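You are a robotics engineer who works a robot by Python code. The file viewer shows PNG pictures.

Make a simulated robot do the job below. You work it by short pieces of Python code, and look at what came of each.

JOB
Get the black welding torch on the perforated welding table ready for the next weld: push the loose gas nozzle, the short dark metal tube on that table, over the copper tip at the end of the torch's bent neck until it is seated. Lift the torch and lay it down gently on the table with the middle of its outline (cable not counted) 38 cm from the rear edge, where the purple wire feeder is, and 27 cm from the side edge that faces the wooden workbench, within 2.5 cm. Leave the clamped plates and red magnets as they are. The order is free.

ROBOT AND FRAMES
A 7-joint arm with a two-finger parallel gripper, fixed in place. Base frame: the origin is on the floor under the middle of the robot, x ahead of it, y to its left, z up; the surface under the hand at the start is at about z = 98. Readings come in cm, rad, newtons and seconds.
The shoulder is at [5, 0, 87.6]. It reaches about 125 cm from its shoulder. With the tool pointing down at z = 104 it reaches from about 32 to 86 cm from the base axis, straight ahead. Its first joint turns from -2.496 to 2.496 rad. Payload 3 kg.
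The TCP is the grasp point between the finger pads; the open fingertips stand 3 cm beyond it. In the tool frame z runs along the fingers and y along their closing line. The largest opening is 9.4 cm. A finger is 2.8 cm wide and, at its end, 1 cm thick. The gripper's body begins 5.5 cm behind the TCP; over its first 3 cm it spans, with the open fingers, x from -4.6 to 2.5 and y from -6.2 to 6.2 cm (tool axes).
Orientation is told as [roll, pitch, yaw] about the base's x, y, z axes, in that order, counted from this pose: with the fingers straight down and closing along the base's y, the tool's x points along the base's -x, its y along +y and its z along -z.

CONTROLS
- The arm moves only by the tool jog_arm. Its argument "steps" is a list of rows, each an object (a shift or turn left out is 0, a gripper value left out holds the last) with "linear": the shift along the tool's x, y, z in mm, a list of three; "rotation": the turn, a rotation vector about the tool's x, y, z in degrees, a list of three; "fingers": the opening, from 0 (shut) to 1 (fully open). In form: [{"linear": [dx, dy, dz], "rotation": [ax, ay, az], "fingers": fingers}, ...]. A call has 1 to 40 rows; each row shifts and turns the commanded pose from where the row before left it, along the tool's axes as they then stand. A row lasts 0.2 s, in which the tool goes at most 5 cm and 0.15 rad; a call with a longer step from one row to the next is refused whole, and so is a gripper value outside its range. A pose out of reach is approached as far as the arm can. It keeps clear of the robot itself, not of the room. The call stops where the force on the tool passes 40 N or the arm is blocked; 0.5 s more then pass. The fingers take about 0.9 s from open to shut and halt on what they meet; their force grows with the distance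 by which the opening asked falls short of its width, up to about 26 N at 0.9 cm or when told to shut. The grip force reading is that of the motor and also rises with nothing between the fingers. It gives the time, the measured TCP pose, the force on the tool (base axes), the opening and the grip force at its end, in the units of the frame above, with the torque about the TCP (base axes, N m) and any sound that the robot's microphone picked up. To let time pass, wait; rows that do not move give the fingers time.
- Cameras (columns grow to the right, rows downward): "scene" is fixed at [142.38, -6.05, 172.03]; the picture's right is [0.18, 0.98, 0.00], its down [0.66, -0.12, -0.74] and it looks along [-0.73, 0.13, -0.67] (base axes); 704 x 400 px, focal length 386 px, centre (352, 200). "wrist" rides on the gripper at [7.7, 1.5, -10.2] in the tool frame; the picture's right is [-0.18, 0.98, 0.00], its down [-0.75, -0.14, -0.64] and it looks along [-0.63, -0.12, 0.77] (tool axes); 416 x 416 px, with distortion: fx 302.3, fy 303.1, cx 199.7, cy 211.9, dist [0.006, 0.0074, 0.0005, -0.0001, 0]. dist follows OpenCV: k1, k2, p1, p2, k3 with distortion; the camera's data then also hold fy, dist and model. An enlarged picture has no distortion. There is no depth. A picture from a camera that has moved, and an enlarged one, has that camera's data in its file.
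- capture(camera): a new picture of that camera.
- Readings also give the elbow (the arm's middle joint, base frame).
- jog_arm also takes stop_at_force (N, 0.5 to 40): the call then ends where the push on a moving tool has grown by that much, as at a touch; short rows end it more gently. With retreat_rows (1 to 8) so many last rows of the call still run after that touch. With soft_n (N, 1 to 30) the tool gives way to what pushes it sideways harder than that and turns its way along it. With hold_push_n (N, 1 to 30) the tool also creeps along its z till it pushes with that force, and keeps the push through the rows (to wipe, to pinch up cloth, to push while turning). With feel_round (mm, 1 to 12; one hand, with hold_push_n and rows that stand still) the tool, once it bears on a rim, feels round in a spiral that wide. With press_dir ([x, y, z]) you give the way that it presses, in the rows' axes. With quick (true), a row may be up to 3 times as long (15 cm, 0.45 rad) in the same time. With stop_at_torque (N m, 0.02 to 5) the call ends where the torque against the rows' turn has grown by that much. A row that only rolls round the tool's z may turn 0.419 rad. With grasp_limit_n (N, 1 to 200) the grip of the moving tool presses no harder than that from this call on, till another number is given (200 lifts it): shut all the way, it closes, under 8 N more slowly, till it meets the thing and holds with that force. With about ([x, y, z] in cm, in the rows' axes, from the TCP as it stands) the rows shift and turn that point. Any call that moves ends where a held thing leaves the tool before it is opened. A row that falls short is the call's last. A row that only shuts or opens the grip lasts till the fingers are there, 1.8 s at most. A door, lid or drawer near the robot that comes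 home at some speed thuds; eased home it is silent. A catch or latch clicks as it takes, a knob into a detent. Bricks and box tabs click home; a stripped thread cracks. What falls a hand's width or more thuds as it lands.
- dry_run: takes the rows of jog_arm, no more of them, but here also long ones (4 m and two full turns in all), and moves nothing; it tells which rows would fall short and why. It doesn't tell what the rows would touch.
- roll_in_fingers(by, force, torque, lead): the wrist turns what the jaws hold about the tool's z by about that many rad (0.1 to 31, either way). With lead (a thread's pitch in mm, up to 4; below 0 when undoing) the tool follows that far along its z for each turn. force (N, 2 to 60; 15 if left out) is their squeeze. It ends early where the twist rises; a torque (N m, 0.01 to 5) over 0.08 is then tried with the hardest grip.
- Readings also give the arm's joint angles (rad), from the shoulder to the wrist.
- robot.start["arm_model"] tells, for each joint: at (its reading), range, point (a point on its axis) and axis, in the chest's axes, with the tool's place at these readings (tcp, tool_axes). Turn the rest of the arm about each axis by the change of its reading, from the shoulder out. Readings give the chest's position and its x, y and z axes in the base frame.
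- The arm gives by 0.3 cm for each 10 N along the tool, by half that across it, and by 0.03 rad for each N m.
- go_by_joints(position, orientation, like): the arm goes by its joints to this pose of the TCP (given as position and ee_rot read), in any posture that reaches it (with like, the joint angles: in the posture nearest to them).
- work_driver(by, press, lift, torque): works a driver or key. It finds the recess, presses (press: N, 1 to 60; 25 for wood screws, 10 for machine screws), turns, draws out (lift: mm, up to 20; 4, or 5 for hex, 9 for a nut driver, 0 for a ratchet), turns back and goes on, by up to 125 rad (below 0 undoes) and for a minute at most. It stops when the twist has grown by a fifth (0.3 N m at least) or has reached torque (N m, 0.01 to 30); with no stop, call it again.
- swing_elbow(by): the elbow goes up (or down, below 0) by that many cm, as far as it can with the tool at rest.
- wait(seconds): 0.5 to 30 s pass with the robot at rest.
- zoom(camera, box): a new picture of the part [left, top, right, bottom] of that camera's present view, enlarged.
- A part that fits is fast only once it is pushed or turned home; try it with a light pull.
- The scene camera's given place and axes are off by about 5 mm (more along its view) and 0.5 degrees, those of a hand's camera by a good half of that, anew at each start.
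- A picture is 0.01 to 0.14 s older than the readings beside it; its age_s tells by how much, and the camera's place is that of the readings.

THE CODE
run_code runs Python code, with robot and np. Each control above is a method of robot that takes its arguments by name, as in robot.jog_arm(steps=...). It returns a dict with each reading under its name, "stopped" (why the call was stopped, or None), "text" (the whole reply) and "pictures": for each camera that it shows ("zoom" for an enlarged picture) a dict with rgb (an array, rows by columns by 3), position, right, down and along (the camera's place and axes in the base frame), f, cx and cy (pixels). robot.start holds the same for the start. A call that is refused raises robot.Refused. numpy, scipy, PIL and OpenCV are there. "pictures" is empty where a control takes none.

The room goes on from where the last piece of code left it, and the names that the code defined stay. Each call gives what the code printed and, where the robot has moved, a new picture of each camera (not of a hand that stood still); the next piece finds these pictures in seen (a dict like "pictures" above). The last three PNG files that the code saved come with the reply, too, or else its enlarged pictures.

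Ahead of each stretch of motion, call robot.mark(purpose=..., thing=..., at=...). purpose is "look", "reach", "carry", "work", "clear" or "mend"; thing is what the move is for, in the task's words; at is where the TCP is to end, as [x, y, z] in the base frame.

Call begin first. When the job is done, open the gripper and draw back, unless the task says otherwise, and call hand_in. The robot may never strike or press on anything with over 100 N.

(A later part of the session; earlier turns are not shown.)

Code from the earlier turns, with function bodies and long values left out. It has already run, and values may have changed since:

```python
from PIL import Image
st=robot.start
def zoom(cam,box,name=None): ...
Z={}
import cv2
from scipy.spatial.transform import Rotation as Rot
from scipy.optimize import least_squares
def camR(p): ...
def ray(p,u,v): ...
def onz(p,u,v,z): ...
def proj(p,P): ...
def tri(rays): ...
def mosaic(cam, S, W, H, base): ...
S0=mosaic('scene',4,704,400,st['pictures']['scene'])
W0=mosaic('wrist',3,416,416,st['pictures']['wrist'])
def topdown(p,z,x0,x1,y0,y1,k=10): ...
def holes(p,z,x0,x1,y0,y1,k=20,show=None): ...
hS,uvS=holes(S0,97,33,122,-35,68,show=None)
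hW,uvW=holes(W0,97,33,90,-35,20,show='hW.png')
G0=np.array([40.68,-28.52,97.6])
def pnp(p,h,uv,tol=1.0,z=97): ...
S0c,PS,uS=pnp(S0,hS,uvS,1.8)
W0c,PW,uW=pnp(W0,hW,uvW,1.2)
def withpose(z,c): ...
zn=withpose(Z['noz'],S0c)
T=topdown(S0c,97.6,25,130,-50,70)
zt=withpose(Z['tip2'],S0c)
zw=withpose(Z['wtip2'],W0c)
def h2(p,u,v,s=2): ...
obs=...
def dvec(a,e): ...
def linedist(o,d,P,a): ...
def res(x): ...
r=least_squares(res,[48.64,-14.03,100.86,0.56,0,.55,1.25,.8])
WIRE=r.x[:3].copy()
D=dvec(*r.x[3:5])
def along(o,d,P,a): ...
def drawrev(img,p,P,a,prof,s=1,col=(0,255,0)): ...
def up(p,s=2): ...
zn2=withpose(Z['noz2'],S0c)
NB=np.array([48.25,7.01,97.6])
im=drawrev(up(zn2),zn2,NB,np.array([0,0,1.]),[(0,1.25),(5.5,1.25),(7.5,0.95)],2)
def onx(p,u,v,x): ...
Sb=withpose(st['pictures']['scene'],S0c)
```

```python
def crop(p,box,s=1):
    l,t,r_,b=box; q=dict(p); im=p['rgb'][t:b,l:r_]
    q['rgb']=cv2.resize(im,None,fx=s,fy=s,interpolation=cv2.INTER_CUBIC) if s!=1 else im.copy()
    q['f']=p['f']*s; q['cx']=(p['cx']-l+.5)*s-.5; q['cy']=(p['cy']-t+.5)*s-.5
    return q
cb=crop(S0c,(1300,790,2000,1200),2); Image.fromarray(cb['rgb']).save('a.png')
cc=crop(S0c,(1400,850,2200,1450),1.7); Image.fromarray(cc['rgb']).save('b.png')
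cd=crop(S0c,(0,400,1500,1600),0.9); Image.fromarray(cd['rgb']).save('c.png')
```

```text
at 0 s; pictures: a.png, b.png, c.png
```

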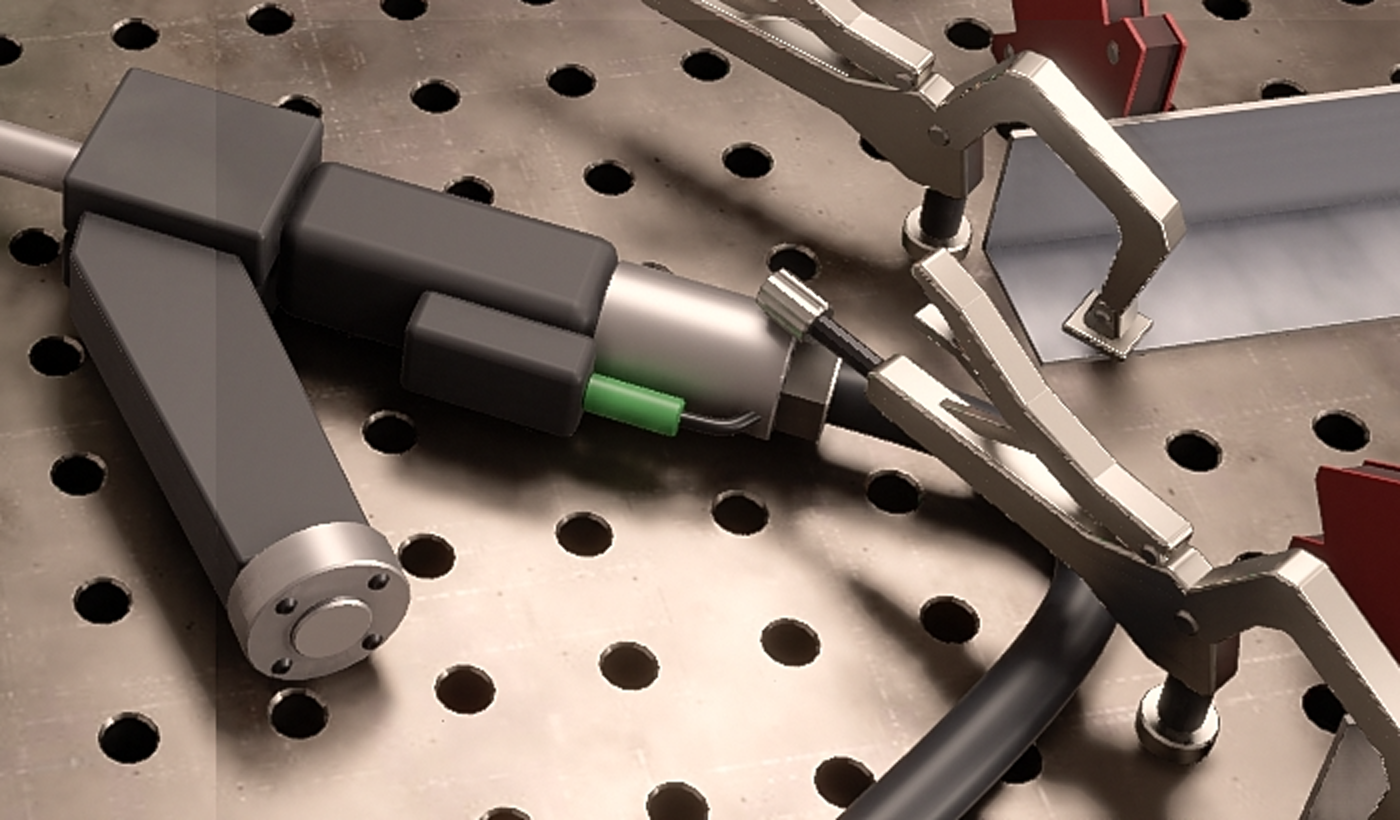

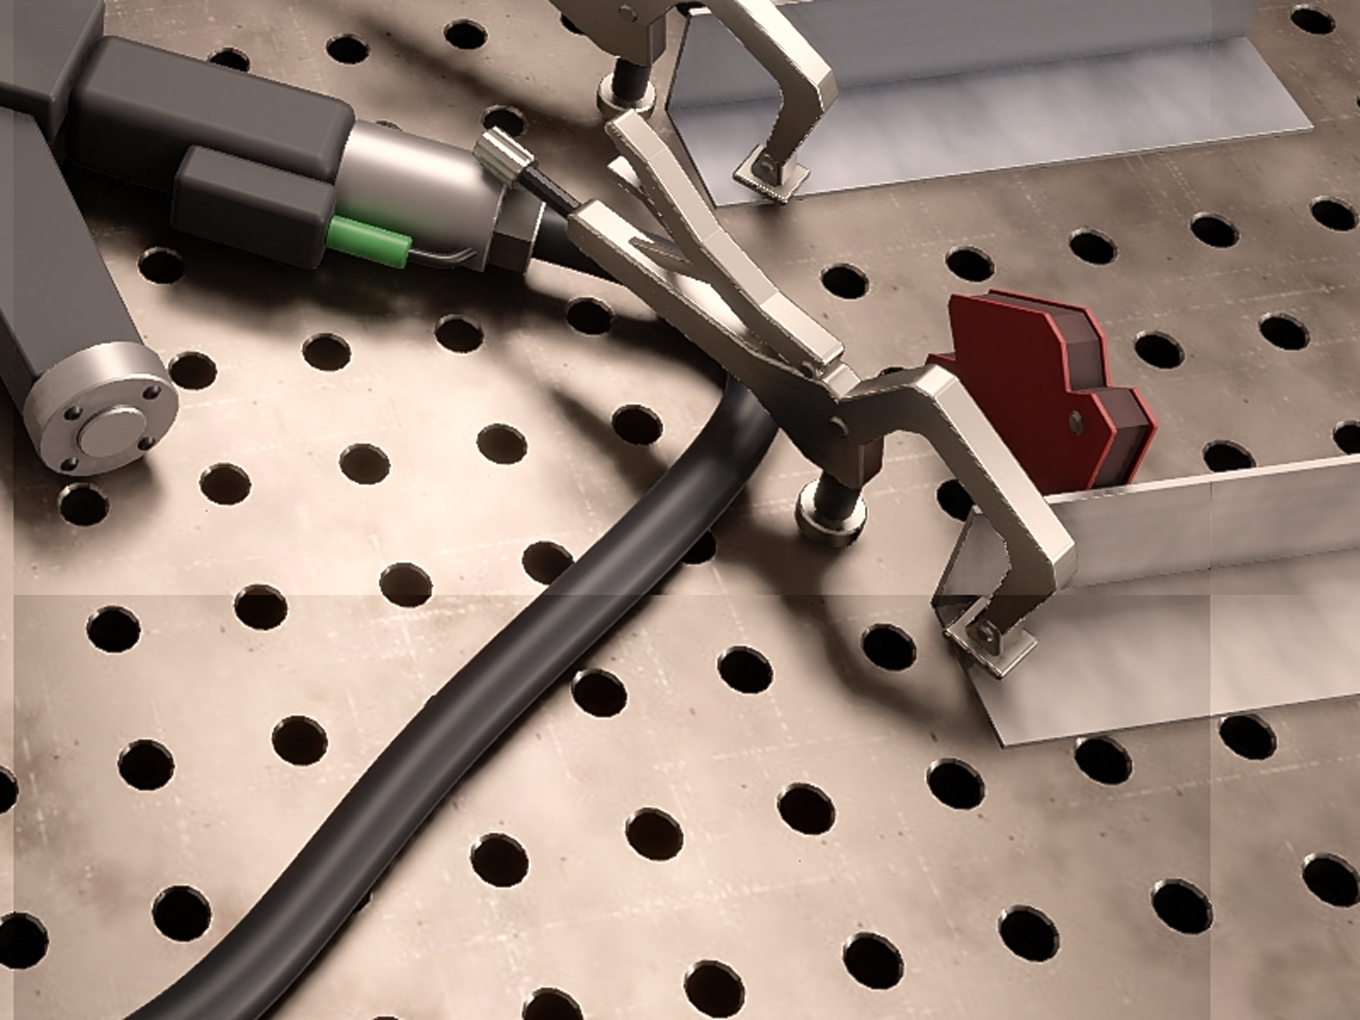

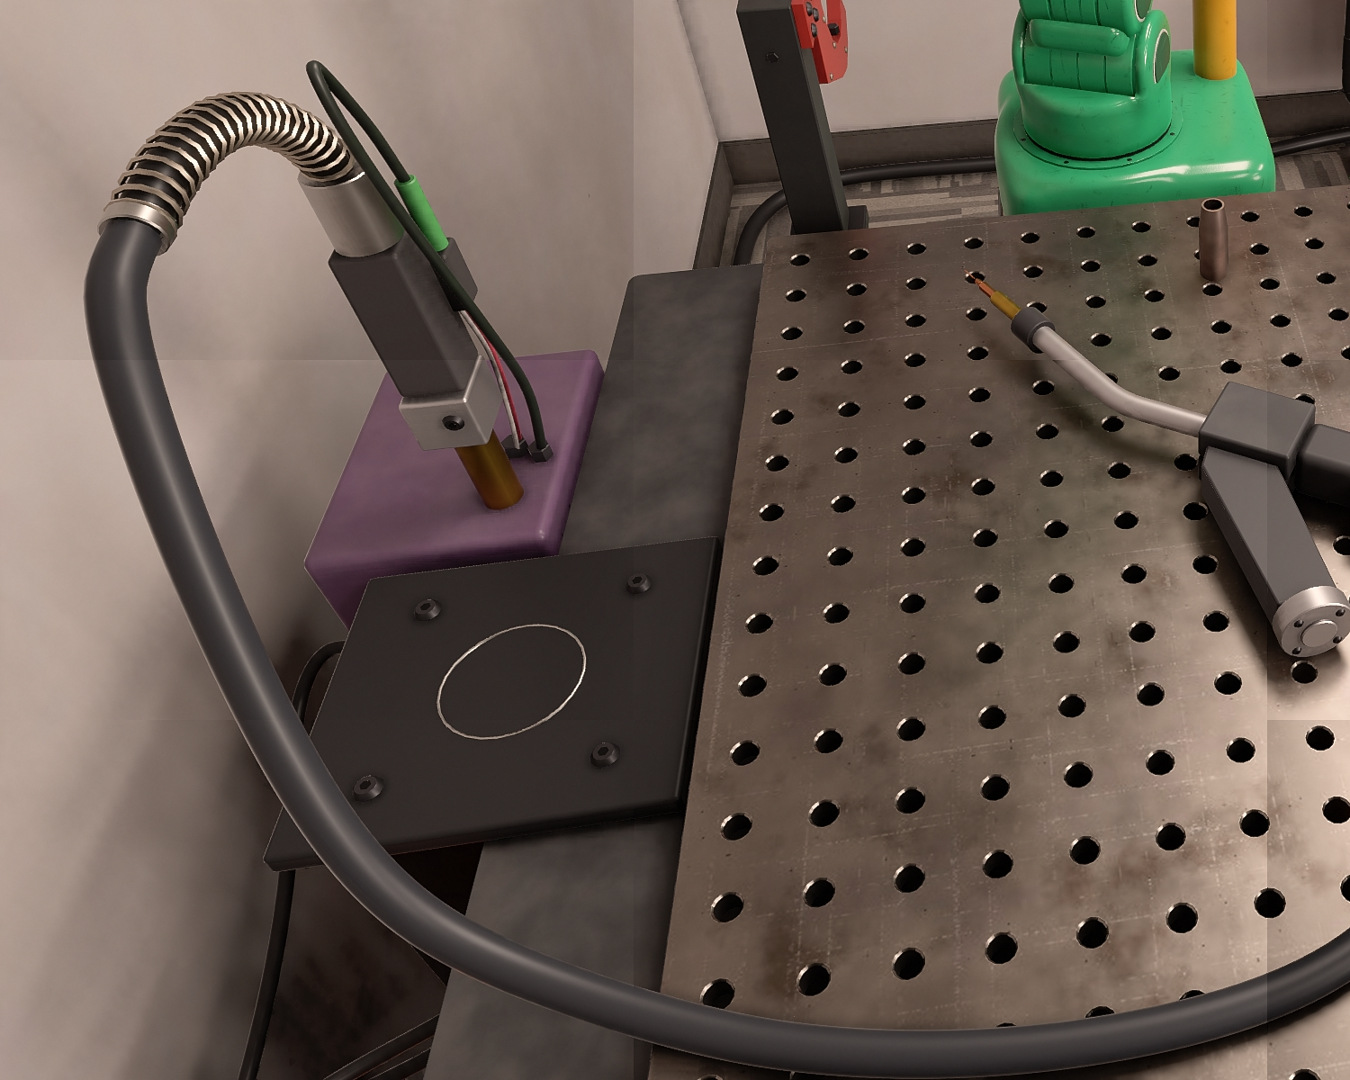

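```python
pts={'blk1':(130,68,103.8),'blk2':(322,120,103.8),'blk3':(262,240,103.8),'blk4':(64,182,103.8),
'bod1':(328,163,103.1),'bod2':(615,243,103.1),'bod3':(580,315,103.1),'bod4':(288,228,103.1),
'arm1':(86,213,102.7),'arm2':(238,256,102.7),'arm3':(365,522,102.7),'arm4':(240,568,102.7),'arm5':(72,258,102.7),
'flange':(327,620,100.75),'nut':(832,398,100.7),'neckroot':(68,165,100.7),'sb1':(428,292,102.2),'sb2':(410,325,102.2),'sb3':(580,372,102.2)}
TP={k:onz(cb,*v) for k,v in pts.items()}
for k,v in TP.items(): print(k,v)
def ang(a,b): d=TP[b]-TP[a];return round(np.degrees(np.arctan2(d[1],d[0])),1),round(np.linalg.norm(d[:2]),2)
for a,b in [('blk1','blk2'),('blk4','blk3'),('blk1','blk4'),('blk2','blk3'),('bod1','bod2'),('bod1','bod4'),('arm2','arm3'),('arm5','arm4'),('neckroot','nut'),('arm4','arm3')]: print(a,b,ang(a,b))
# arm model
AM=st['arm_model'];q0=np.array(AM['at']);CH=np.array(st['chest position'])
def fk(q,full=False):
    R=np.eye(3);t=np.zeros(3);js=[]
    for i in range(7):
        p=np.array(AM['point'][i]);js.append(R@p+t+CH)
        Ri=Rot.from_rotvec(np.array(AM['axis'][i])*(q[i]-q0[i])).as_matrix()
        t=t+R@(p-Ri@p);R=R@Ri
    P=R@np.array(AM['tcp'])+t+CH;Rt=R@np.array(AM['tool_axes']).T
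    return (P,Rt,np.array(js)) if full else (P,Rt)
lo,hi=np.array(AM['range']).T
def ik(P,R,qi):
    def f(q):
        p,r_=fk(q);return np.r_[p-P,30*Rot.from_matrix(r_@R.T).as_rotvec(),0.05*(q-qi)*[1,3,2,4,1,3,1]]
    s=least_squares(f,np.clip(qi,lo+1e-4,hi-1e-4),bounds=(lo,hi));return s.x,np.linalg.norm(s.fun[:6])
RD=np.diag([-1.,1,-1])
def Rof(rpy): return Rot.from_euler('xyz',rpy).as_matrix()@RD
def Rdeg(r_,p,y): return Rof(np.radians([r_,p,y]))
cur=dict(P=np.array(st['position']),R=Rof(st['ee_rot']))
def row(P0,R0,P1,R1,f=None):
    d={'linear':[float(x) for x in R0.T@(P1-P0)*10],'rotation':[float(x) for x in np.degrees(Rot.from_matrix(R0.T@R1).as_rotvec())]}
    if f is not None:d['fingers']=float(f)
    return d
def dry(poses):
    P,R=cur['P'],cur['R'];rows=[]
    for p,r_ in poses: rows.append(row(P,R,np.array(p,float),r_));P,R=np.array(p,float),r_
    return robot.dry_run(steps=rows)['text']
for x,y,pit,yaw in [(94,10,0,60),(94,10,-30,60),(94,10,-45,55),(96,8,-30,12),(98,8,-35,12),(100,8,-40,12)]:
    print(x,y,pit,yaw,ik(np.array([x,y,102.]),Rdeg(0,pit,yaw),q0), dry([([70,10,115],Rdeg(0,pit,yaw)),([x,y,106],Rdeg(0,pit,yaw)),([x,y,102],Rdeg(0,pit,yaw))]))
```

```text
blk1 [ 68.999   4.994 103.8  ]
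blk2 [ 72.478  10.731 103.8  ]
blk3 [ 77.457   7.796 103.8  ]
blk4 [ 73.907   2.098 103.8  ]
bod1 [ 73.761  10.687 103.1  ]
bod2 [ 78.77   18.846 103.1  ]
bod3 [ 81.557  16.95  103.1  ]
bod4 [ 76.413   8.846 103.1  ]
arm1 [ 74.306   2.724 102.7  ]
arm2 [ 76.972   7.146 102.7  ]
arm3 [ 88.01    8.816 102.7  ]
arm4 [ 89.034   4.957 102.7  ]
arm5 [ 76.189   2.001 102.7  ]
flange [ 89.798   7.395 100.75 ]
nut [ 84.119  24.524 100.7  ]
neckroot [ 70.033   2.721 100.7  ]
sb1 [ 79.023  12.814 102.2  ]
sb2 [ 80.289  11.947 102.2  ]
sb3 [ 83.047  16.627 102.2  ]
blk1 blk2 (np.float64(58.8), np.float64(6.71))
blk4 blk3 (np.float64(58.1), np.float64(6.71))
blk1 blk4 (np.float64(-30.5), np.float64(5.7))
blk2 blk3 (np.float64(-30.5), np.float64(5.78))
bod1 bod2 (np.float64(58.5), np.float64(9.57))
bod1 bod4 (np.float64(-34.8), np.float64(3.23))
arm2 arm3 (np.float64(8.6), np.float64(11.16))
arm5 arm4 (np.float64(13.0), np.float64(13.18))
neckroot nut (np.float64(57.1), np.float64(25.96))
arm4 arm3 (np.float64(104.9), np.float64(3.99))
94 10 0 60 (array([-0.122,  0.378,  0.005, -0.029, -0.005,  0.621, -0.936]), np.float64(14.592036764575031)) would fall short: row 2, 3 (row 2: joint 6 at its end (1 is at the shoulder); short by 10.2 cm and 0.0 rad; no clear posture reaches the last pose from here; it does with the tool turned by [0.07, -0.244, 0.0] rad about the base axes)
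94 10 -30 60 (array([-0.054,  0.388,  0.063, -0.02 ,  0.401,  0.538, -0.968]), np.float64(10.161334025081764)) every row is in reach
94 10 -45 55 (array([-0.024,  0.4  ,  0.084, -0.011,  0.597,  0.481, -0.969]), np.float64(7.75095443613869)) every row is in reach
96 8 -30 12 (array([-0.088,  0.389,  0.014, -0.029,  0.06 ,  0.481, -0.133]), np.float64(8.09710620754441)) every row is in reach
98 8 -35 12 (array([-0.084,  0.394,  0.016, -0.029,  0.074,  0.447, -0.14 ]), np.float64(8.664122693091738)) every row is in reach
100 8 -40 12 (array([-0.081,  0.399,  0.017, -0.029,  0.088,  0.413, -0.149]), np.float64(9.342493781446034)) every row is in reach
at 0 s; pictures: scene, wrist
```

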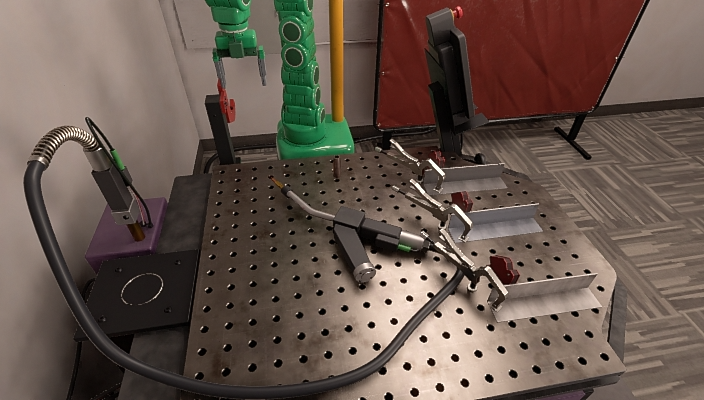

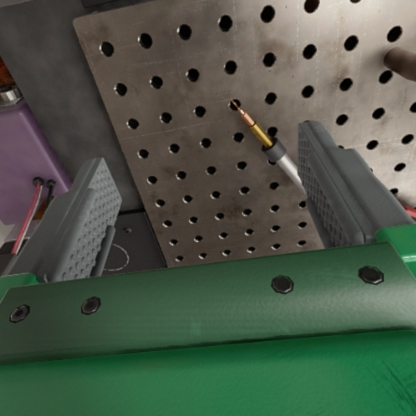

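```python
EZ=np.array([0,0,1.])
def Rgrasp(hdeg,th):
    h=dvec(np.radians(hdeg),0);t=np.radians(th)
    z=h*np.sin(t)-EZ*np.cos(t);x=h*np.cos(t)+EZ*np.sin(t);return np.c_[x,np.cross(z,x),z]
def Rins(d,th,rho):
    t=np.radians(th);r_=np.radians(rho);n=np.cross(EZ,d);n/=np.linalg.norm(n);u=np.cross(d,n)
    m=u*np.cos(r_)+n*np.sin(r_)
    z=d*np.cos(t)-m*np.sin(t);x=-d*np.sin(t)-m*np.cos(t);return np.c_[x,np.cross(z,x),z]
def boxpts(x,y,z,s=0.7):
    g=[np.linspace(a,b,max(2,int(abs(b-a)/s)+1)) for a,b in(x,y,z)]
    P=np.array(np.meshgrid(*g)).reshape(3,-1).T
    k=np.zeros(len(P),bool)
    for i,(a,b) in enumerate((x,y,z)): k|=(P[:,i]==a)|(P[:,i]==b)
    return P[k]
def cylpts(r_,z0,z1):
    t=np.linspace(0,2*np.pi,36);return np.array([[r_*np.cos(a),r_*np.sin(a),z] for a in t for z in np.linspace(z0,z1,8)])
def hand(g):
    return dict(f=np.r_[boxpts((-1.4,1.4),(g/2,g/2+1),(-1,3)),boxpts((-1.4,1.4),(-g/2-1,-g/2),(-1,3)),boxpts((-1.5,1.5),(g/2,g/2+1.5),(-5.5,0)),boxpts((-1.5,1.5),(-g/2-1.5,-g/2),(-5.5,0))],
      body=np.r_[boxpts((-2.5,2.5),(-max(5,g/2+1.5),max(5,g/2+1.5)),(-8.5,-5.5)),boxpts((-4.6,-2.5),(-1.7,1.7),(-11,-5.5)),boxpts((-3,3),(-5,5),(-12.5,-8.5))],
      cam=boxpts((3,10),(-1,4),(-13,-8.5)),wrist=np.r_[cylpts(3.7,-15.5,-12),cylpts(5.6,-25,-15.5)])
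from scipy.spatial import cKDTree
OBS=dict(post=np.r_[boxpts((32,36.2),(-29.6,-25.2),(90,119.3)),boxpts((30.5,36),(-25.3,-24.3),(114,121)),boxpts((30,32),(-25.5,-21.4),(109,118)),boxpts((30,32),(-26,-24),(118,124))],
  tip=np.array([WIRE+D*s+EZ*(0.6 if s<8.6 else 1.4) for s in np.arange(0,22,.5)]))
def clear(P,R,g,obs=None):
    o={}
    for k,v in hand(g).items():
        W=P+v@R.T
        o[k]=dict(table=round(float(W[W[:,0]>36.5][:,2].min()-97.6),1) if (W[:,0]>36.5).any() else 99,**{n:round(float(cKDTree(q).query(W)[0].min()),1) for n,q in (obs or OBS).items()})
    return o
NB=np.array([48.25,6.99,97.6])
for hdeg,th,rho in [(60,70,18),(75,70,18),(90,70,18),(75,72,12)]:
    Rg=Rgrasp(hdeg,th);Pg=NB+EZ*3.7-Rg[:,2]*1.8
    Ri=Rins(D,th,rho);Pi=WIRE-D*(3.7+0.5)-Ri[:,2]*1.8
    print(hdeg,th,rho,Pg,Pi,np.degrees(Rot.from_matrix(cur['R'].T@Rg).magnitude()),np.degrees(Rot.from_matrix(Rg.T@Ri).magnitude()))
    print(' g',clear(Pg,Rg,6));print(' i',clear(Pi,Ri,2.5))
    print(' ',dry([(Pg-Rg[:,2]*6,Rg),(Pg,Rg),(Pg+EZ*6,Rg),(Pi+EZ*5,Ri),(Pi,Ri),(Pi+D*9.5,Ri)]))
```

```text
60 70 18 [ 47.404   5.525 101.916] [ 44.313 -16.136 102.505] 131.63044131255998 172.91659140534685
 g {'f': {'table': 2.0, 'post': 26.3, 'tip': 10.7}, 'body': {'table': 1.9, 'post': 19.1, 'tip': 7.1}, 'cam': {'table': 10.0, 'post': 19.8, 'tip': 11.5}, 'wrist': {'table': 4.4, 'post': 6.8, 'tip': 6.9}}
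 i {'f': {'table': 1.1, 'post': 8.8, 'tip': 2.9}, 'body': {'table': 7.5, 'post': 4.6, 'tip': 8.2}, 'cam': {'table': 10.6, 'post': 0.1, 'tip': 13.3}, 'wrist': {'table': 14.4, 'post': 2.4, 'tip': 14.7}}
  would fall short: row 1, 2, 3 (row 1: joint 4 at its end (1 is at the shoulder); short by 1.6 cm and 0.122 rad; another posture of the arm reaches the last pose)
75 70 18 [ 47.812   5.356 101.916] [ 44.313 -16.136 102.505] 120.16918759468459 162.2965304141721
 g {'f': {'table': 2.0, 'post': 25.4, 'tip': 9.7}, 'body': {'table': 1.9, 'post': 18.4, 'tip': 4.9}, 'cam': {'table': 10.0, 'post': 20.1, 'tip': 10.1}, 'wrist': {'table': 4.4, 'post': 6.6, 'tip': 3.4}}
 i {'f': {'table': 1.1, 'post': 8.8, 'tip': 2.9}, 'body': {'table': 7.5, 'post': 4.6, 'tip': 8.2}, 'cam': {'table': 10.6, 'post': 0.1, 'tip': 13.3}, 'wrist': {'table': 14.4, 'post': 2.4, 'tip': 14.7}}
  every row is in reach
90 70 18 [ 48.25    5.299 101.916] [ 44.313 -16.136 102.505] 109.20752043769834 151.83151895385106
 g {'f': {'table': 2.0, 'post': 25.0, 'tip': 9.4}, 'body': {'table': 1.9, 'post': 18.8, 'tip': 3.7}, 'cam': {'table': 10.0, 'post': 21.8, 'tip': 8.8}, 'wrist': {'table': 4.4, 'post': 9.3, 'tip': 1.5}}
 i {'f': {'table': 1.1, 'post': 8.8, 'tip': 2.9}, 'body': {'table': 7.5, 'post': 4.6, 'tip': 8.2}, 'cam': {'table': 10.6, 'post': 0.1, 'tip': 13.3}, 'wrist': {'table': 14.4, 'post': 2.4, 'tip': 14.7}}
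  every row is in reach
75 72 12 [ 47.807   5.336 101.856] [ 44.452 -16.245 102.57 ] 120.9830482384384 158.08636434242152
 g {'f': {'table': 2.0, 'post': 25.5, 'tip': 9.7}, 'body': {'table': 1.6, 'post': 18.5, 'tip': 4.7}, 'cam': {'table': 9.7, 'post': 19.9, 'tip': 9.6}, 'wrist': {'table': 3.7, 'post': 6.5, 'tip': 2.9}}
 i {'f': {'table': 1.3, 'post': 8.8, 'tip': 3.0}, 'body': {'table': 8.4, 'post': 4.9, 'tip': 8.0}, 'cam': {'table': 11.1, 'post': 0.2, 'tip': 13.2}, 'wrist': {'table': 14.9, 'post': 2.7, 'tip': 14.5}}
  every row is in reach
at 0 s; pictures: scene, wrist
```

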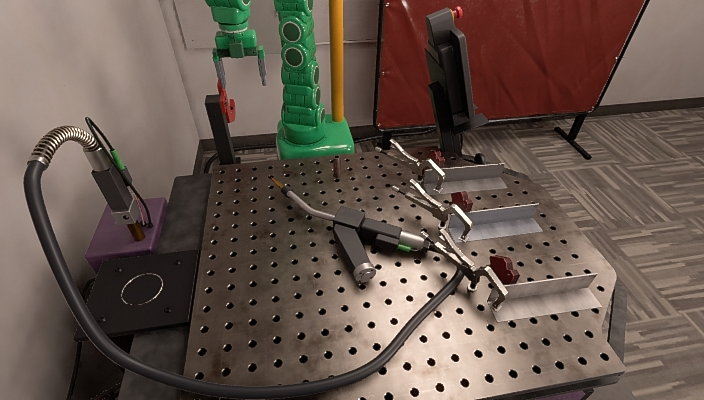

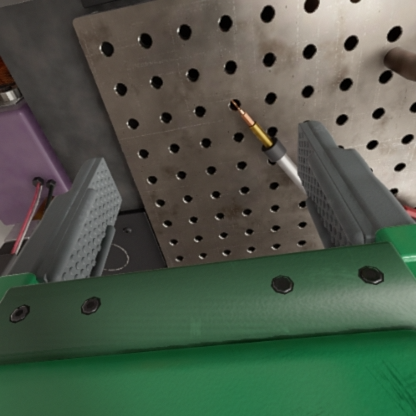

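```python
def inspose(s,th,rho,y0,hc=3.7,zc=1.8,s1=4.0):
    yaw=-np.radians(y0)*np.clip((s1-s)/(s1+0.5),0,1.2)
    Q=Rot.from_rotvec(EZ*yaw).as_matrix();R=Q@Rins(D,th,rho)
    return WIRE+D*s-(Q@D)*hc-R[:,2]*zc,R
for th in (62,66,70):
  for rho in (10,16):
    for y0 in (20,):
        print(th,rho,y0,[(s,c['cam']['post'],c['wrist']['post'],c['f']['table']) for s in (-1.5,-0.5,1,2.5,4,5.5) for c in [clear(*inspose(s,th,rho,y0),2.5)]])
for hdeg,th in [(70,66),(75,66),(80,66),(80,70)]:
    Rg=Rgrasp(hdeg,th);Pg=NB+EZ*3.7-Rg[:,2]*1.8
    print(hdeg,th,clear(Pg,Rg,6))
    print(' ',dry([(Pg-Rg[:,2]*4+EZ*4,Rg),(Pg,Rg),(Pg+EZ*6,Rg)]+[inspose(s,th,16,20) for s in(-1.5,1,4,9)]))
```

```text
62 10 20 [(-1.5, 4.4, 2.5, 1.2), (-0.5, 3.5, 2.5, 1.2), (1, 2.1, 2.3, 1.2), (2.5, 1.4, 2.3, 1.2), (4, 2.7, 2.4, 1.1), (5.5, 4.2, 3.3, 1.1)]
62 16 20 [(-1.5, 5.1, 4.1, 1.0), (-0.5, 4.3, 4.0, 1.0), (1, 2.9, 3.5, 1.0), (2.5, 1.8, 3.2, 1.0), (4, 2.7, 3.2, 1.0), (5.5, 4.2, 4.4, 0.9)]
66 10 20 [(-1.5, 4.4, 3.3, 1.3), (-0.5, 3.7, 3.4, 1.3), (1, 2.5, 3.4, 1.2), (2.5, 2.0, 3.8, 1.2), (4, 3.3, 3.7, 1.2), (5.5, 4.8, 4.8, 1.2)]
66 16 20 [(-1.5, 5.1, 4.8, 1.1), (-0.5, 4.5, 4.8, 1.1), (1, 3.3, 4.7, 1.1), (2.5, 2.4, 4.6, 1.0), (4, 3.3, 4.7, 1.0), (5.5, 4.8, 6.1, 1.0)]
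70 10 20 [(-1.5, 4.5, 4.2, 1.3), (-0.5, 3.9, 4.4, 1.3), (1, 2.9, 4.8, 1.3), (2.5, 2.8, 5.1, 1.3), (4, 4.0, 5.0, 1.3), (5.5, 5.3, 6.3, 1.2)]
70 16 20 [(-1.5, 5.3, 5.5, 1.2), (-0.5, 4.6, 5.7, 1.1), (1, 3.7, 5.8, 1.1), (2.5, 3.2, 5.9, 1.1), (4, 4.0, 6.3, 1.1), (5.5, 5.5, 7.5, 1.0)]
70 66 {'f': {'table': 1.9, 'post': 25.7, 'tip': 10.1}, 'body': {'table': 2.5, 'post': 18.5, 'tip': 6.1}, 'cam': {'table': 10.6, 'post': 20.5, 'tip': 11.4}, 'wrist': {'table': 5.6, 'post': 6.4, 'tip': 5.4}}
  would fall short: row 4, 5 (row 4: joint 4 at its end (1 is at the shoulder); short by 1.2 cm and 0.14 rad; another posture of the arm reaches the last pose)
75 66 {'f': {'table': 1.9, 'post': 25.4, 'tip': 9.8}, 'body': {'table': 2.5, 'post': 18.3, 'tip': 5.5}, 'cam': {'table': 10.6, 'post': 20.7, 'tip': 11.0}, 'wrist': {'table': 5.6, 'post': 7.0, 'tip': 4.4}}
  would fall short: row 4, 5 (row 4: joint 4 at its end (1 is at the shoulder); short by 1.2 cm and 0.14 rad; another posture of the arm reaches the last pose)
80 66 {'f': {'table': 1.9, 'post': 25.2, 'tip': 9.7}, 'body': {'table': 2.5, 'post': 18.2, 'tip': 5.1}, 'cam': {'table': 10.6, 'post': 21.0, 'tip': 10.6}, 'wrist': {'table': 5.6, 'post': 8.0, 'tip': 3.6}}
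  would fall short: row 4, 5 (row 4: joint 4 at its end (1 is at the shoulder); short by 1.1 cm and 0.122 rad; another posture of the arm reaches the last pose)
80 70 {'f': {'table': 2.0, 'post': 25.2, 'tip': 9.6}, 'body': {'table': 1.9, 'post': 18.3, 'tip': 4.4}, 'cam': {'table': 10.0, 'post': 20.5, 'tip': 9.7}, 'wrist': {'table': 4.4, 'post': 7.6, 'tip': 2.6}}
  would fall short: row 4 (row 4: joint 4 at its end (1 is at the shoulder); short by 0.3 cm and 0.035 rad; another posture of the arm reaches the last pose)
at 0 s; pictures: scene, wrist
```

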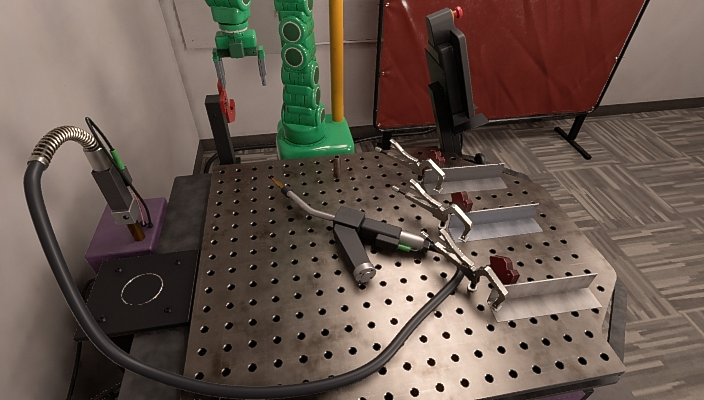

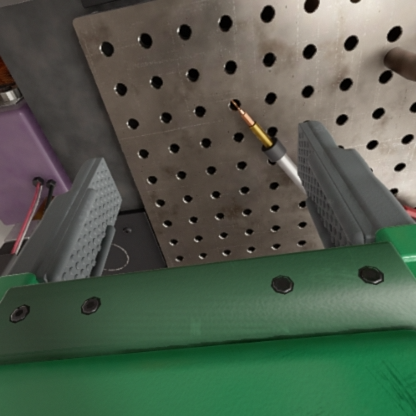

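```python
from scipy.interpolate import PchipInterpolator
from scipy.spatial.transform import Slerp
cur['f']=1.0
def path(wps,v=3.5,w=0.13,start=None,ease=True):
    s0=start or (cur['P'],cur['R'],cur['f'])
    Ps=[np.array(s0[0],float)];Rs=[s0[1]];Fs=[s0[2]]
    for q in wps:
        Ps.append(np.array(q[0],float));Rs.append(q[1]);Fs.append(q[2] if len(q)>2 else Fs[-1])
    dt=[max(np.linalg.norm(Ps[i+1]-Ps[i])/v,Rot.from_matrix(Rs[i].T@Rs[i+1]).magnitude()/w,0.05) for i in range(len(wps))]
    t=np.r_[0,np.cumsum(dt)]
    sp=PchipInterpolator(t,np.array(Ps));sr=Slerp(t,Rot.from_matrix(np.array(Rs)))
    tt=np.linspace(0,t[-1],800);pp=sp(tt);rr=sr(tt)
    c=np.r_[0,np.cumsum(np.maximum(np.maximum(np.linalg.norm(np.diff(pp,axis=0),axis=1)/v,(rr[:-1].inv()*rr[1:]).magnitude()/w),1e-9))]
    n=1
    while True:
        wt=np.array([min(1,(i+1)/3,(n-i)/3) if ease else 1 for i in range(n)])
        if wt.sum()>=c[-1]:break
        n+=1
    ts=np.clip(np.interp(np.cumsum(wt)/wt.sum()*c[-1],c,tt),0,t[-1])
    return [(sp(x),sr(x).as_matrix(),float(np.interp(x,t,Fs))) for x in ts]
def rows_of(ps):
    P,R,f=cur['P'],cur['R'],cur['f'];rows=[]
    for p,r_,g in ps:
        rows.append(row(P,R,p,r_,g if abs(g-f)>1e-6 else None));P,R,f=p,r_,g
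    return rows
LOG=[]
def report(r):
    LOG.append(r)
    print({k:r[k] for k in('stopped','time','position','ee_rot','contact_force','wrist_torque','opening','gripper_force','joint angles') if k in r})
    ex={k:v for k,v in r.items() if k not in('stopped','time','position','ee_rot','contact_force','wrist_torque','opening','gripper_force','joint angles','pictures','text','elbow','chest position','chest axes')}
    if ex:print(ex)
def run(ps,**kw):
    r=robot.jog_arm(steps=rows_of(ps),**kw);report(r)
    Pm,Rm=np.array(r['position']),Rof(r['ee_rot'])
    print('err',Pm-ps[-1][0],np.degrees(Rot.from_matrix(Rm@ps[-1][1].T).as_rotvec()))
    cur.update(Pm=Pm,Rm=Rm,f=ps[-1][2])
    if r['stopped']: cur.update(P=Pm,R=Rm)
    else: cur.update(P=ps[-1][0],R=ps[-1][1])
    return r
def minclear(ps,obs=None):
    o={}
    for p,r_,g in ps:
        for k,v in clear(p,r_,max(2.5,g*9.4),obs).items():
            for n,x in v.items(): o[k+'-'+n]=min(o.get(k+'-'+n,99),x)
    return o
TH=72;HC=3.8;RHO=8;Y0=14
Rg=Rgrasp(76,TH);Pg=NB+EZ*HC-Rg[:,2]*1.8
def sl(Ra,Rb,t): return Slerp([0,1],Rot.from_matrix([Ra,Rb]))(t).as_matrix()
def swtw(Ra,Rb,t,t2=None):
    ax=np.cross(Ra[:,2],Rb[:,2]);an=np.arctan2(np.linalg.norm(ax),Ra[:,2]@Rb[:,2]);ax=ax/max(np.linalg.norm(ax),1e-9)
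    Rs=Rot.from_rotvec(ax*an).as_matrix()@Ra;tw=Rot.from_matrix(Rs.T@Rb).as_rotvec()[2]
    return Rot.from_rotvec(ax*an*t).as_matrix()@Ra@Rot.from_rotvec([0,0,tw*(t if t2 is None else t2)]).as_matrix()
Ppre=Pg-Rg[:,2]*4.5+EZ*3.5
P0=cur['P'];R0=cur['R']
wp=[(P0+(Ppre-P0)*np.array([1-(1-t)**2,t**0.85,t])+np.array([2.5,0,0])*np.sin(np.pi*t),swtw(R0,Rg,t),1-0.35*t) for t in np.linspace(0,1,9)[1:]]
p1=path(wp)
print(len(p1),minclear(p1));print(robot.dry_run(steps=rows_of(p1))['text'])
print([round(float(np.linalg.norm((p-21*r_[:,2])[:2])),1) for p,r_,g in p1])
Pi,Ri=inspose(-1.0,TH,RHO,Y0,HC)
print(dry([(Ppre,Rg),(Pg,Rg),(Pg+EZ*5,Rg)]+[inspose(s,TH,RHO,Y0,HC) for s in(-2,-1,1,4,9)]))
print(minclear([inspose(s,TH,RHO,Y0,HC)+(0,) for s in np.arange(-1,9,.5)]))
print(clear(Pg,Rg,6))
```

```text
19 {'f-table': 7.0, 'f-post': 7.4, 'f-tip': 8.8, 'body-table': 6.6, 'body-post': 10.6, 'body-tip': 6.3, 'cam-table': 14.7, 'cam-post': 15.3, 'cam-tip': 12.5, 'wrist-table': 8.7, 'wrist-post': 2.2, 'wrist-tip': 6.5}
every row is in reach
[45.2, 45.7, 46.2, 46.9, 47.4, 47.9, 48.3, 48.6, 48.8, 48.9, 48.9, 48.7, 48.4, 48.1, 47.7, 47.1, 46.5, 46.0, 45.7]
every row is in reach
{'f-table': 1.3, 'f-post': 8.5, 'f-tip': 1.0, 'body-table': 8.6, 'body-post': 4.3, 'body-tip': 5.6, 'cam-table': 9.4, 'cam-post': 1.8, 'cam-tip': 8.3, 'wrist-table': 15.0, 'wrist-post': 3.4, 'wrist-tip': 11.8}
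{'f': {'table': 2.1, 'post': 25.4, 'tip': 9.7}, 'body': {'table': 1.7, 'post': 18.4, 'tip': 4.6}, 'cam': {'table': 9.8, 'post': 20.0, 'tip': 9.6}, 'wrist': {'table': 3.8, 'post': 6.6, 'tip': 2.9}}
at 0 s; pictures: scene, wrist
```

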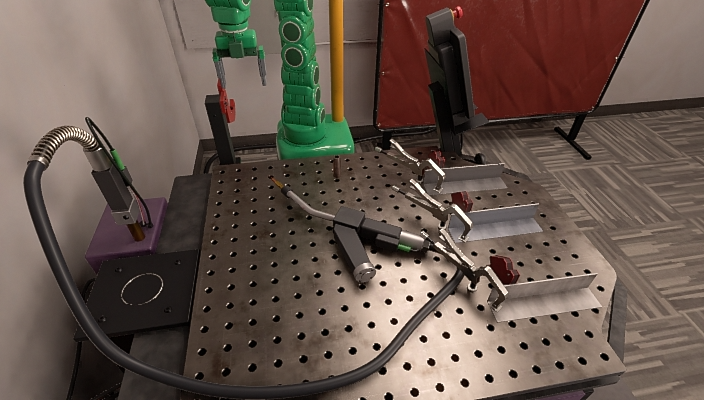

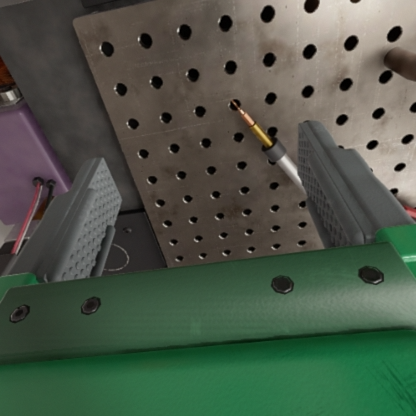

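```python
Ppre=Pg-Rg[:,2]*1.5+EZ*6
wp=[(P0+(Ppre-P0)*np.array([1-(1-t)**2,1-(1-t)**1.3,t])+np.array([1.5,0,0])*np.sin(np.pi*t),swtw(R0,Rg,t),1-0.4*t) for t in np.linspace(0,1,9)[1:]]
p1=path(wp)
mc=minclear(p1);print(mc);tx=robot.dry_run(steps=rows_of(p1))['text'];print(tx)
assert min(mc.values())>3.5 and 'every' in tx
robot.mark(purpose='reach',thing='gas nozzle',at=[float(x) for x in Pg])
r=run(p1)
```

```text
{'f-table': 8.6, 'f-post': 7.4, 'f-tip': 11.1, 'body-table': 8.1, 'body-post': 11.8, 'body-tip': 8.7, 'cam-table': 16.3, 'cam-post': 15.4, 'cam-tip': 14.5, 'wrist-table': 10.3, 'wrist-post': 4.9, 'wrist-tip': 7.7}
every row is in reach
{'stopped': None, 'time': 4.9, 'position': [47.45, 3.9, 108.43], 'ee_rot': [0.001, 1.253, -1.812], 'contact_force': [-0.1, 0.0, 0.1], 'wrist_torque': [-0.02, -0.01, 0.01], 'opening': 5.71, 'gripper_force': 0.0, 'joint angles': [0.531, 0.089, 0.251, 0.588, 0.747, 0.38, 0.709]}
{"joints allow a turn about the tool's z of": [2.443, -4.189]}
err [-0.041 -0.045  0.01 ] [-0.207  0.033  0.126]
at 5 s; pictures: scene, wrist
```

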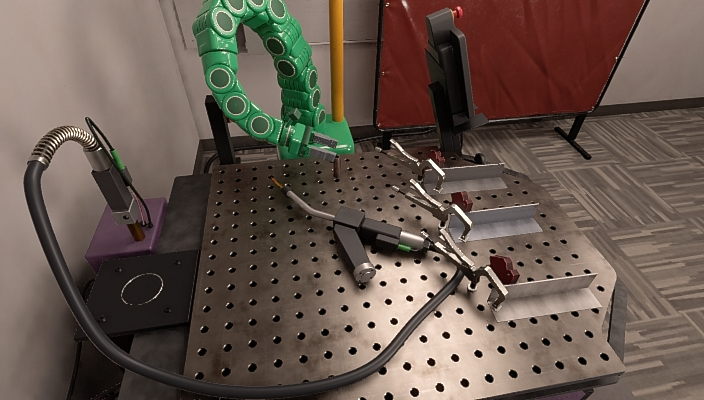

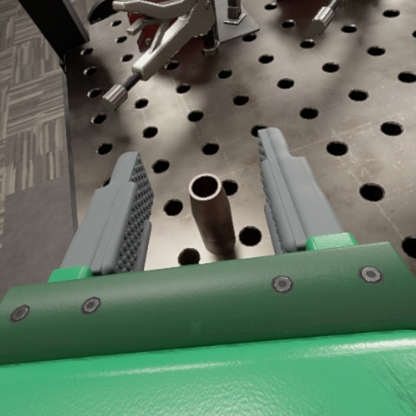

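```python
W1=mosaic('wrist',3,416,416,st['pictures']['wrist'])
h1,uv1=holes(W1,97.6,33,95,-10,50,show='hW.png')
W1c,P1,u1=pnp(W1,h1,uv1,1.2)
VIEWS=[(W0,PW,uW,np.array(st['position']),Rof(st['ee_rot'])),(W1,P1,u1,cur['Pm'],cur['Rm'])]
im=drawrev(W1c['rgb'].copy(),W1c,NB,EZ,[(0,1.25),(5.2,1.25),(7.2,0.95)]);Image.fromarray(im).save('a.png')
za=withpose(zoom('scene',[180,20,370,200]),S0c)
im=up(za)
for k,v in hand(5.7).items():
    for u,v_ in (proj(za,cur['Pm']+v@cur['Rm'].T)+.5)*2-.5: cv2.circle(im,(int(u),int(v_)),0,(255,255,0),1)
Image.fromarray(im).save('b.png')
print(r['elbow'],r['text'])
```

```text
pnp n 20 rms 0.65 dt [ 0.185 -0.035  0.049] drot deg [-0.109  0.149  0.152]
[25.58, -23.68, 136.48] time: 4.9
position: [47.45, 3.9, 108.43]
ee_rot: [0.001, 1.253, -1.812]
contact_force: [-0.1, 0.0, 0.1]
wrist_torque: [-0.02, -0.01, 0.01]
opening: 5.71
gripper_force: 0.0
joint angles: [0.531, 0.089, 0.251, 0.588, 0.747, 0.38, 0.709]
elbow: [25.58, -23.68, 136.48]
joints allow a turn about the tool's z of: [2.443, -4.189]
chest position: [-0.07, -0.01, 96.31]
chest axes: [[1.0, -0.0004, 0.0], [0.0004, 1.0, 0.0], [0.0, 0.0, 1.0]]
at 5 s; pictures: hW.png, a.png, b.png
```

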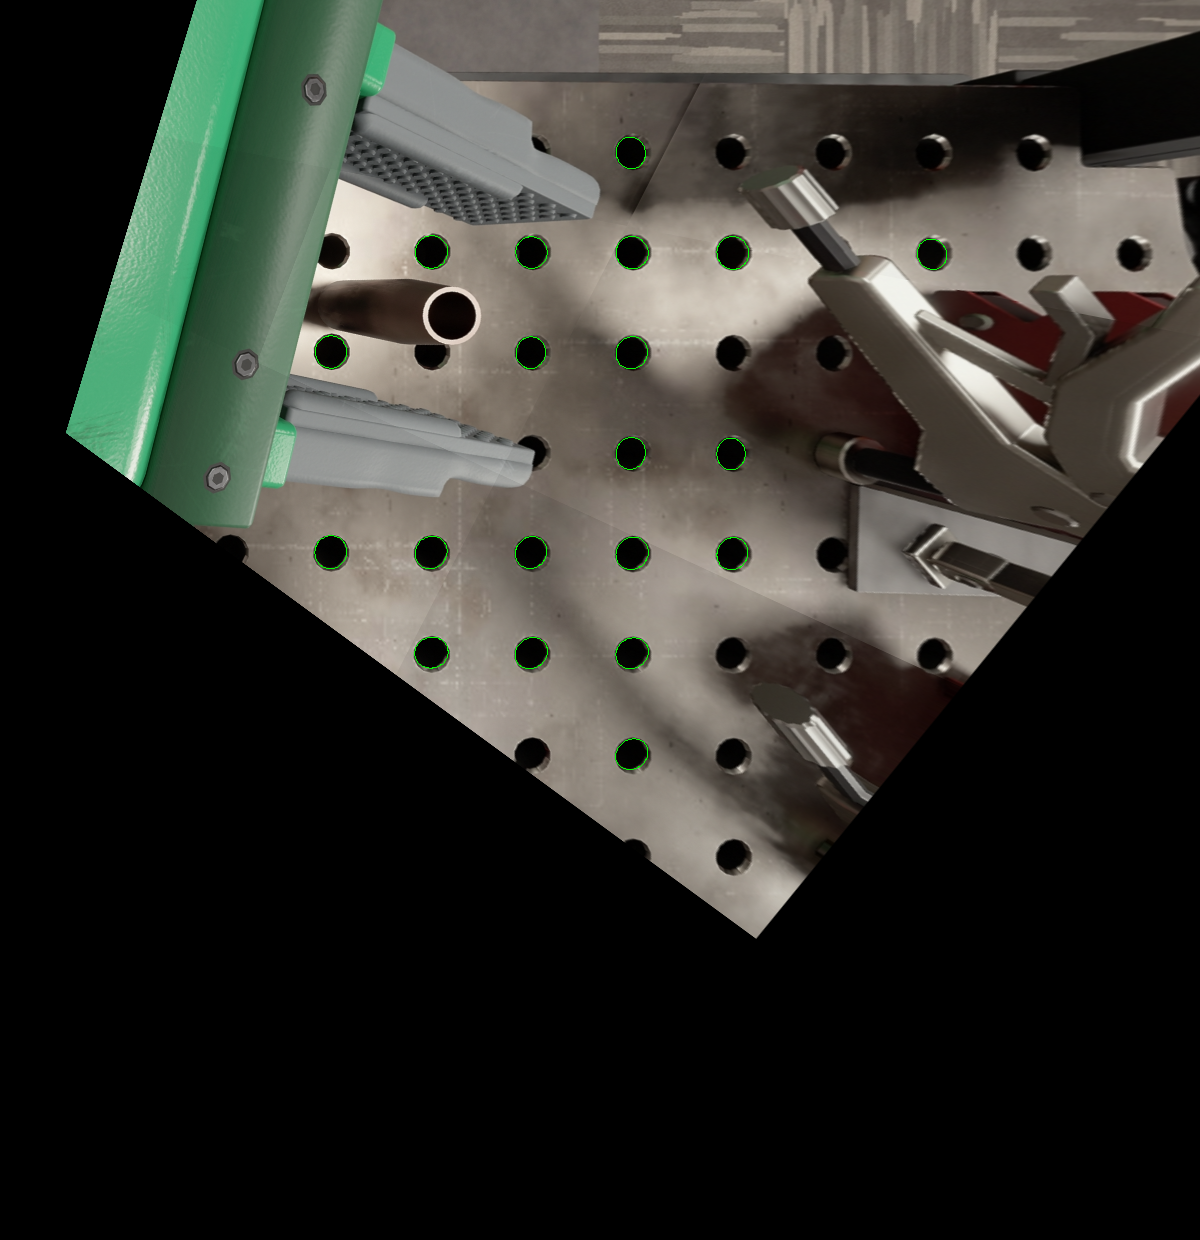

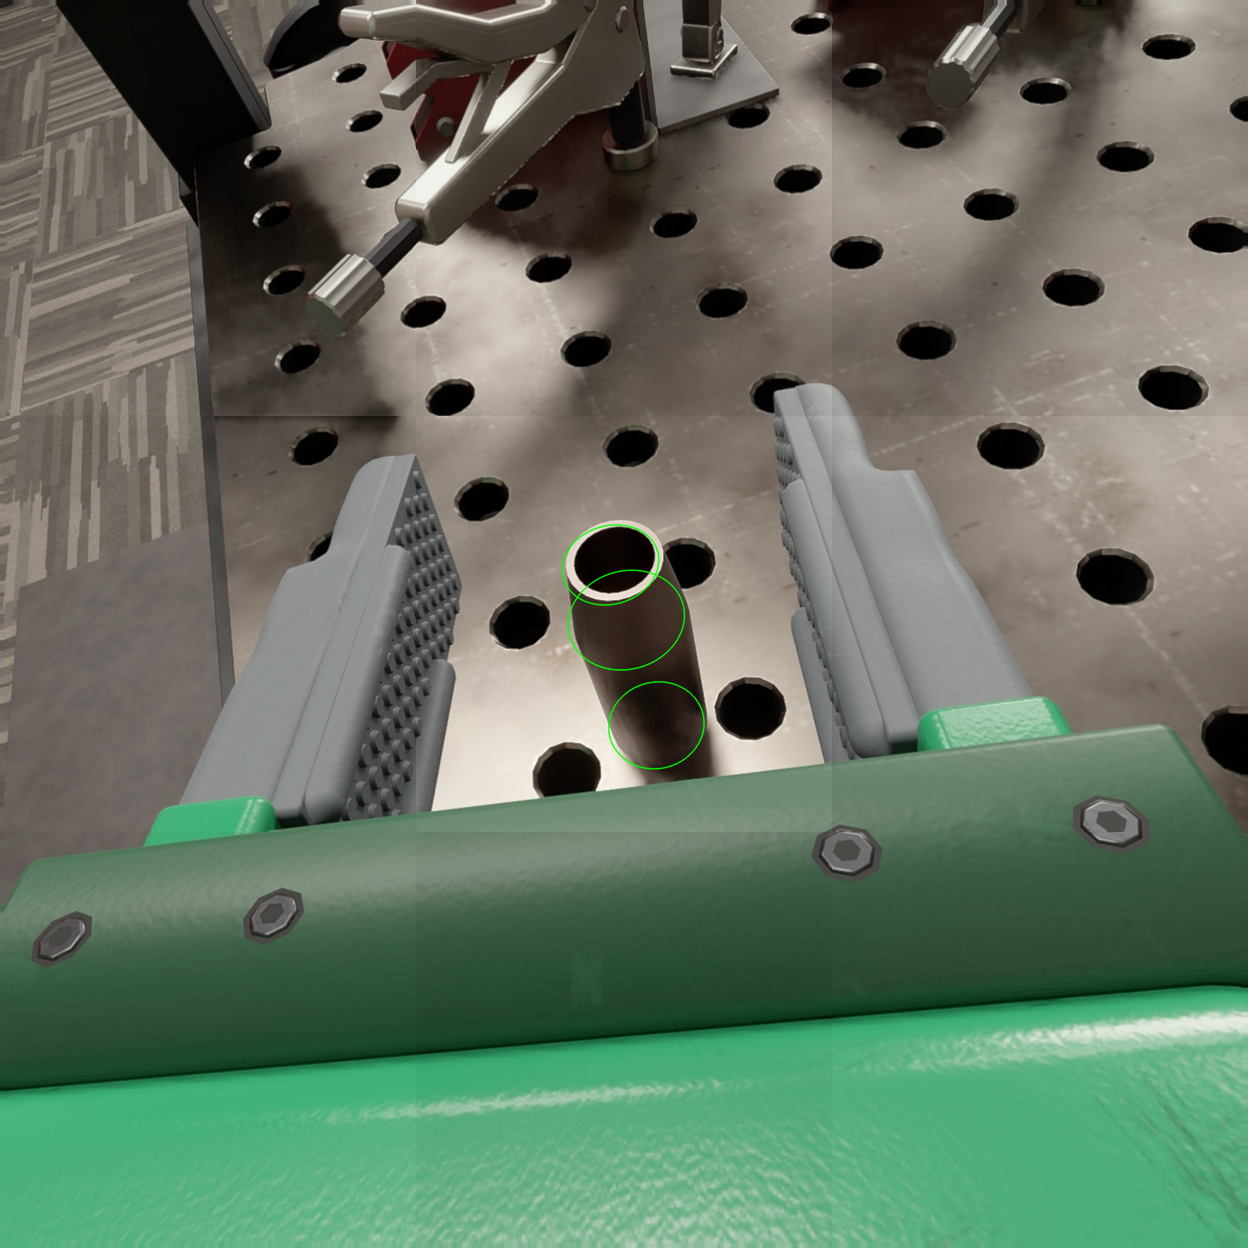

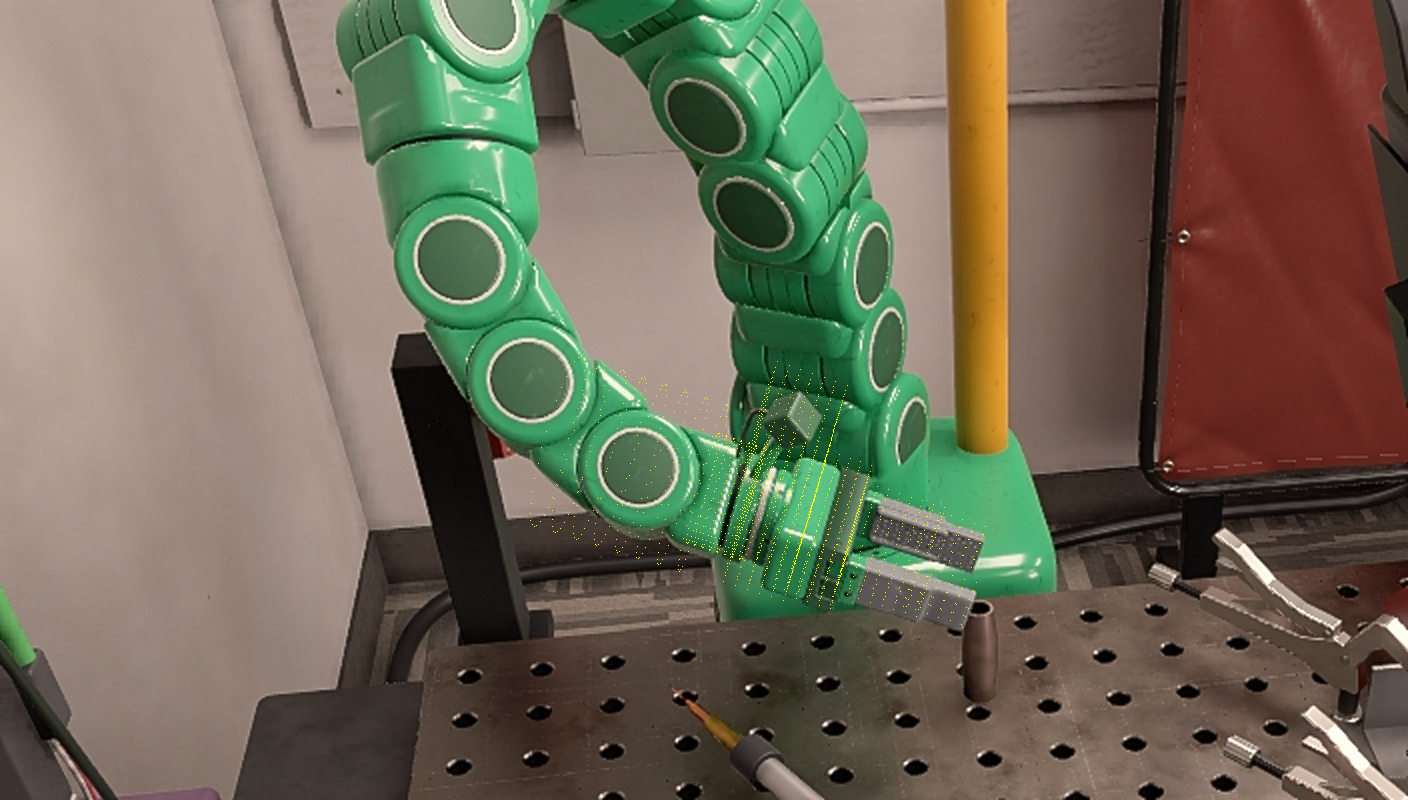

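```python
L=8.18
def rx(a):return Rot.from_rotvec([a,0,0]).as_matrix()
def ry(a):return Rot.from_rotvec([0,a,0]).as_matrix()
def rz(a):return Rot.from_rotvec([0,0,a]).as_matrix()
def fk2(q):
    R=rz(-q[0]);p=CH+np.array([5,0,16.08-2*L])+np.array([0.05,0.05,0.15]);fr=[]
    for nm,M,l in [('2',ry(q[1]),L)]*3+[('3',rx(q[2]),L)]*2+[('4',ry(q[3]),L)]*4+[('5',rz(q[4]),6.9)]+[('6',ry(q[5]),L)]*2+[('6',ry(q[5]),6.0),('7',rz(q[6]),13.4)]:
        R=R@M;fr.append((nm,p.copy(),R.copy(),l));p=p+R[:,2]*l
    return p,R,fr
p,R,fr=fk2(q0);print(p,R,fr[8][1])
q1=np.array(r['joint angles']);p,R,fr=fk2(q1);print(p,np.degrees(Rot.from_matrix(R@cur['Rm'].T).as_rotvec()))
for f in fr:print(f[0],f[1],f[2][:,1])
```

```text
[ 41.698 -16.668 129.792] [[-1.     0.001  0.001]
 [ 0.001  1.    -0.   ]
 [-0.001 -0.    -1.   ]] [ 16.847  -6.273 155.672]
[ 47.505   3.701 108.169] [-0.333 -0.266 -0.15 ]
2 [ 4.98  0.04 96.18] [0.506 0.862 0.   ]
2 [  5.607  -0.328 104.328] [0.506 0.862 0.   ]
2 [  6.856  -1.062 112.378] [0.506 0.862 0.   ]
3 [  8.717  -2.155 120.269] [0.547 0.802 0.24 ]
3 [  9.491  -4.965 127.911] [0.553 0.692 0.464]
4 [  9.129  -9.317 134.828] [0.553 0.692 0.464]
4 [ 12.602 -15.155 139.386] [0.553 0.692 0.464]
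4 [ 18.743 -20.517 140.054] [0.553 0.692 0.464]
4 [ 25.49  -23.602 136.608] [0.553 0.692 0.464]
5 [ 30.575 -23.375 130.205] [0.783 0.017 0.622]
6 [ 34.865 -23.183 124.804] [0.783 0.017 0.622]
6 [ 39.495 -19.94  118.892] [0.783 0.017 0.622]
6 [ 43.009 -14.142 114.314] [0.783 0.017 0.622]
7 [ 44.399  -8.624 112.413] [ 0.97  -0.242  0.006]
at 5 s; pictures: none, as the robot has not moved
```

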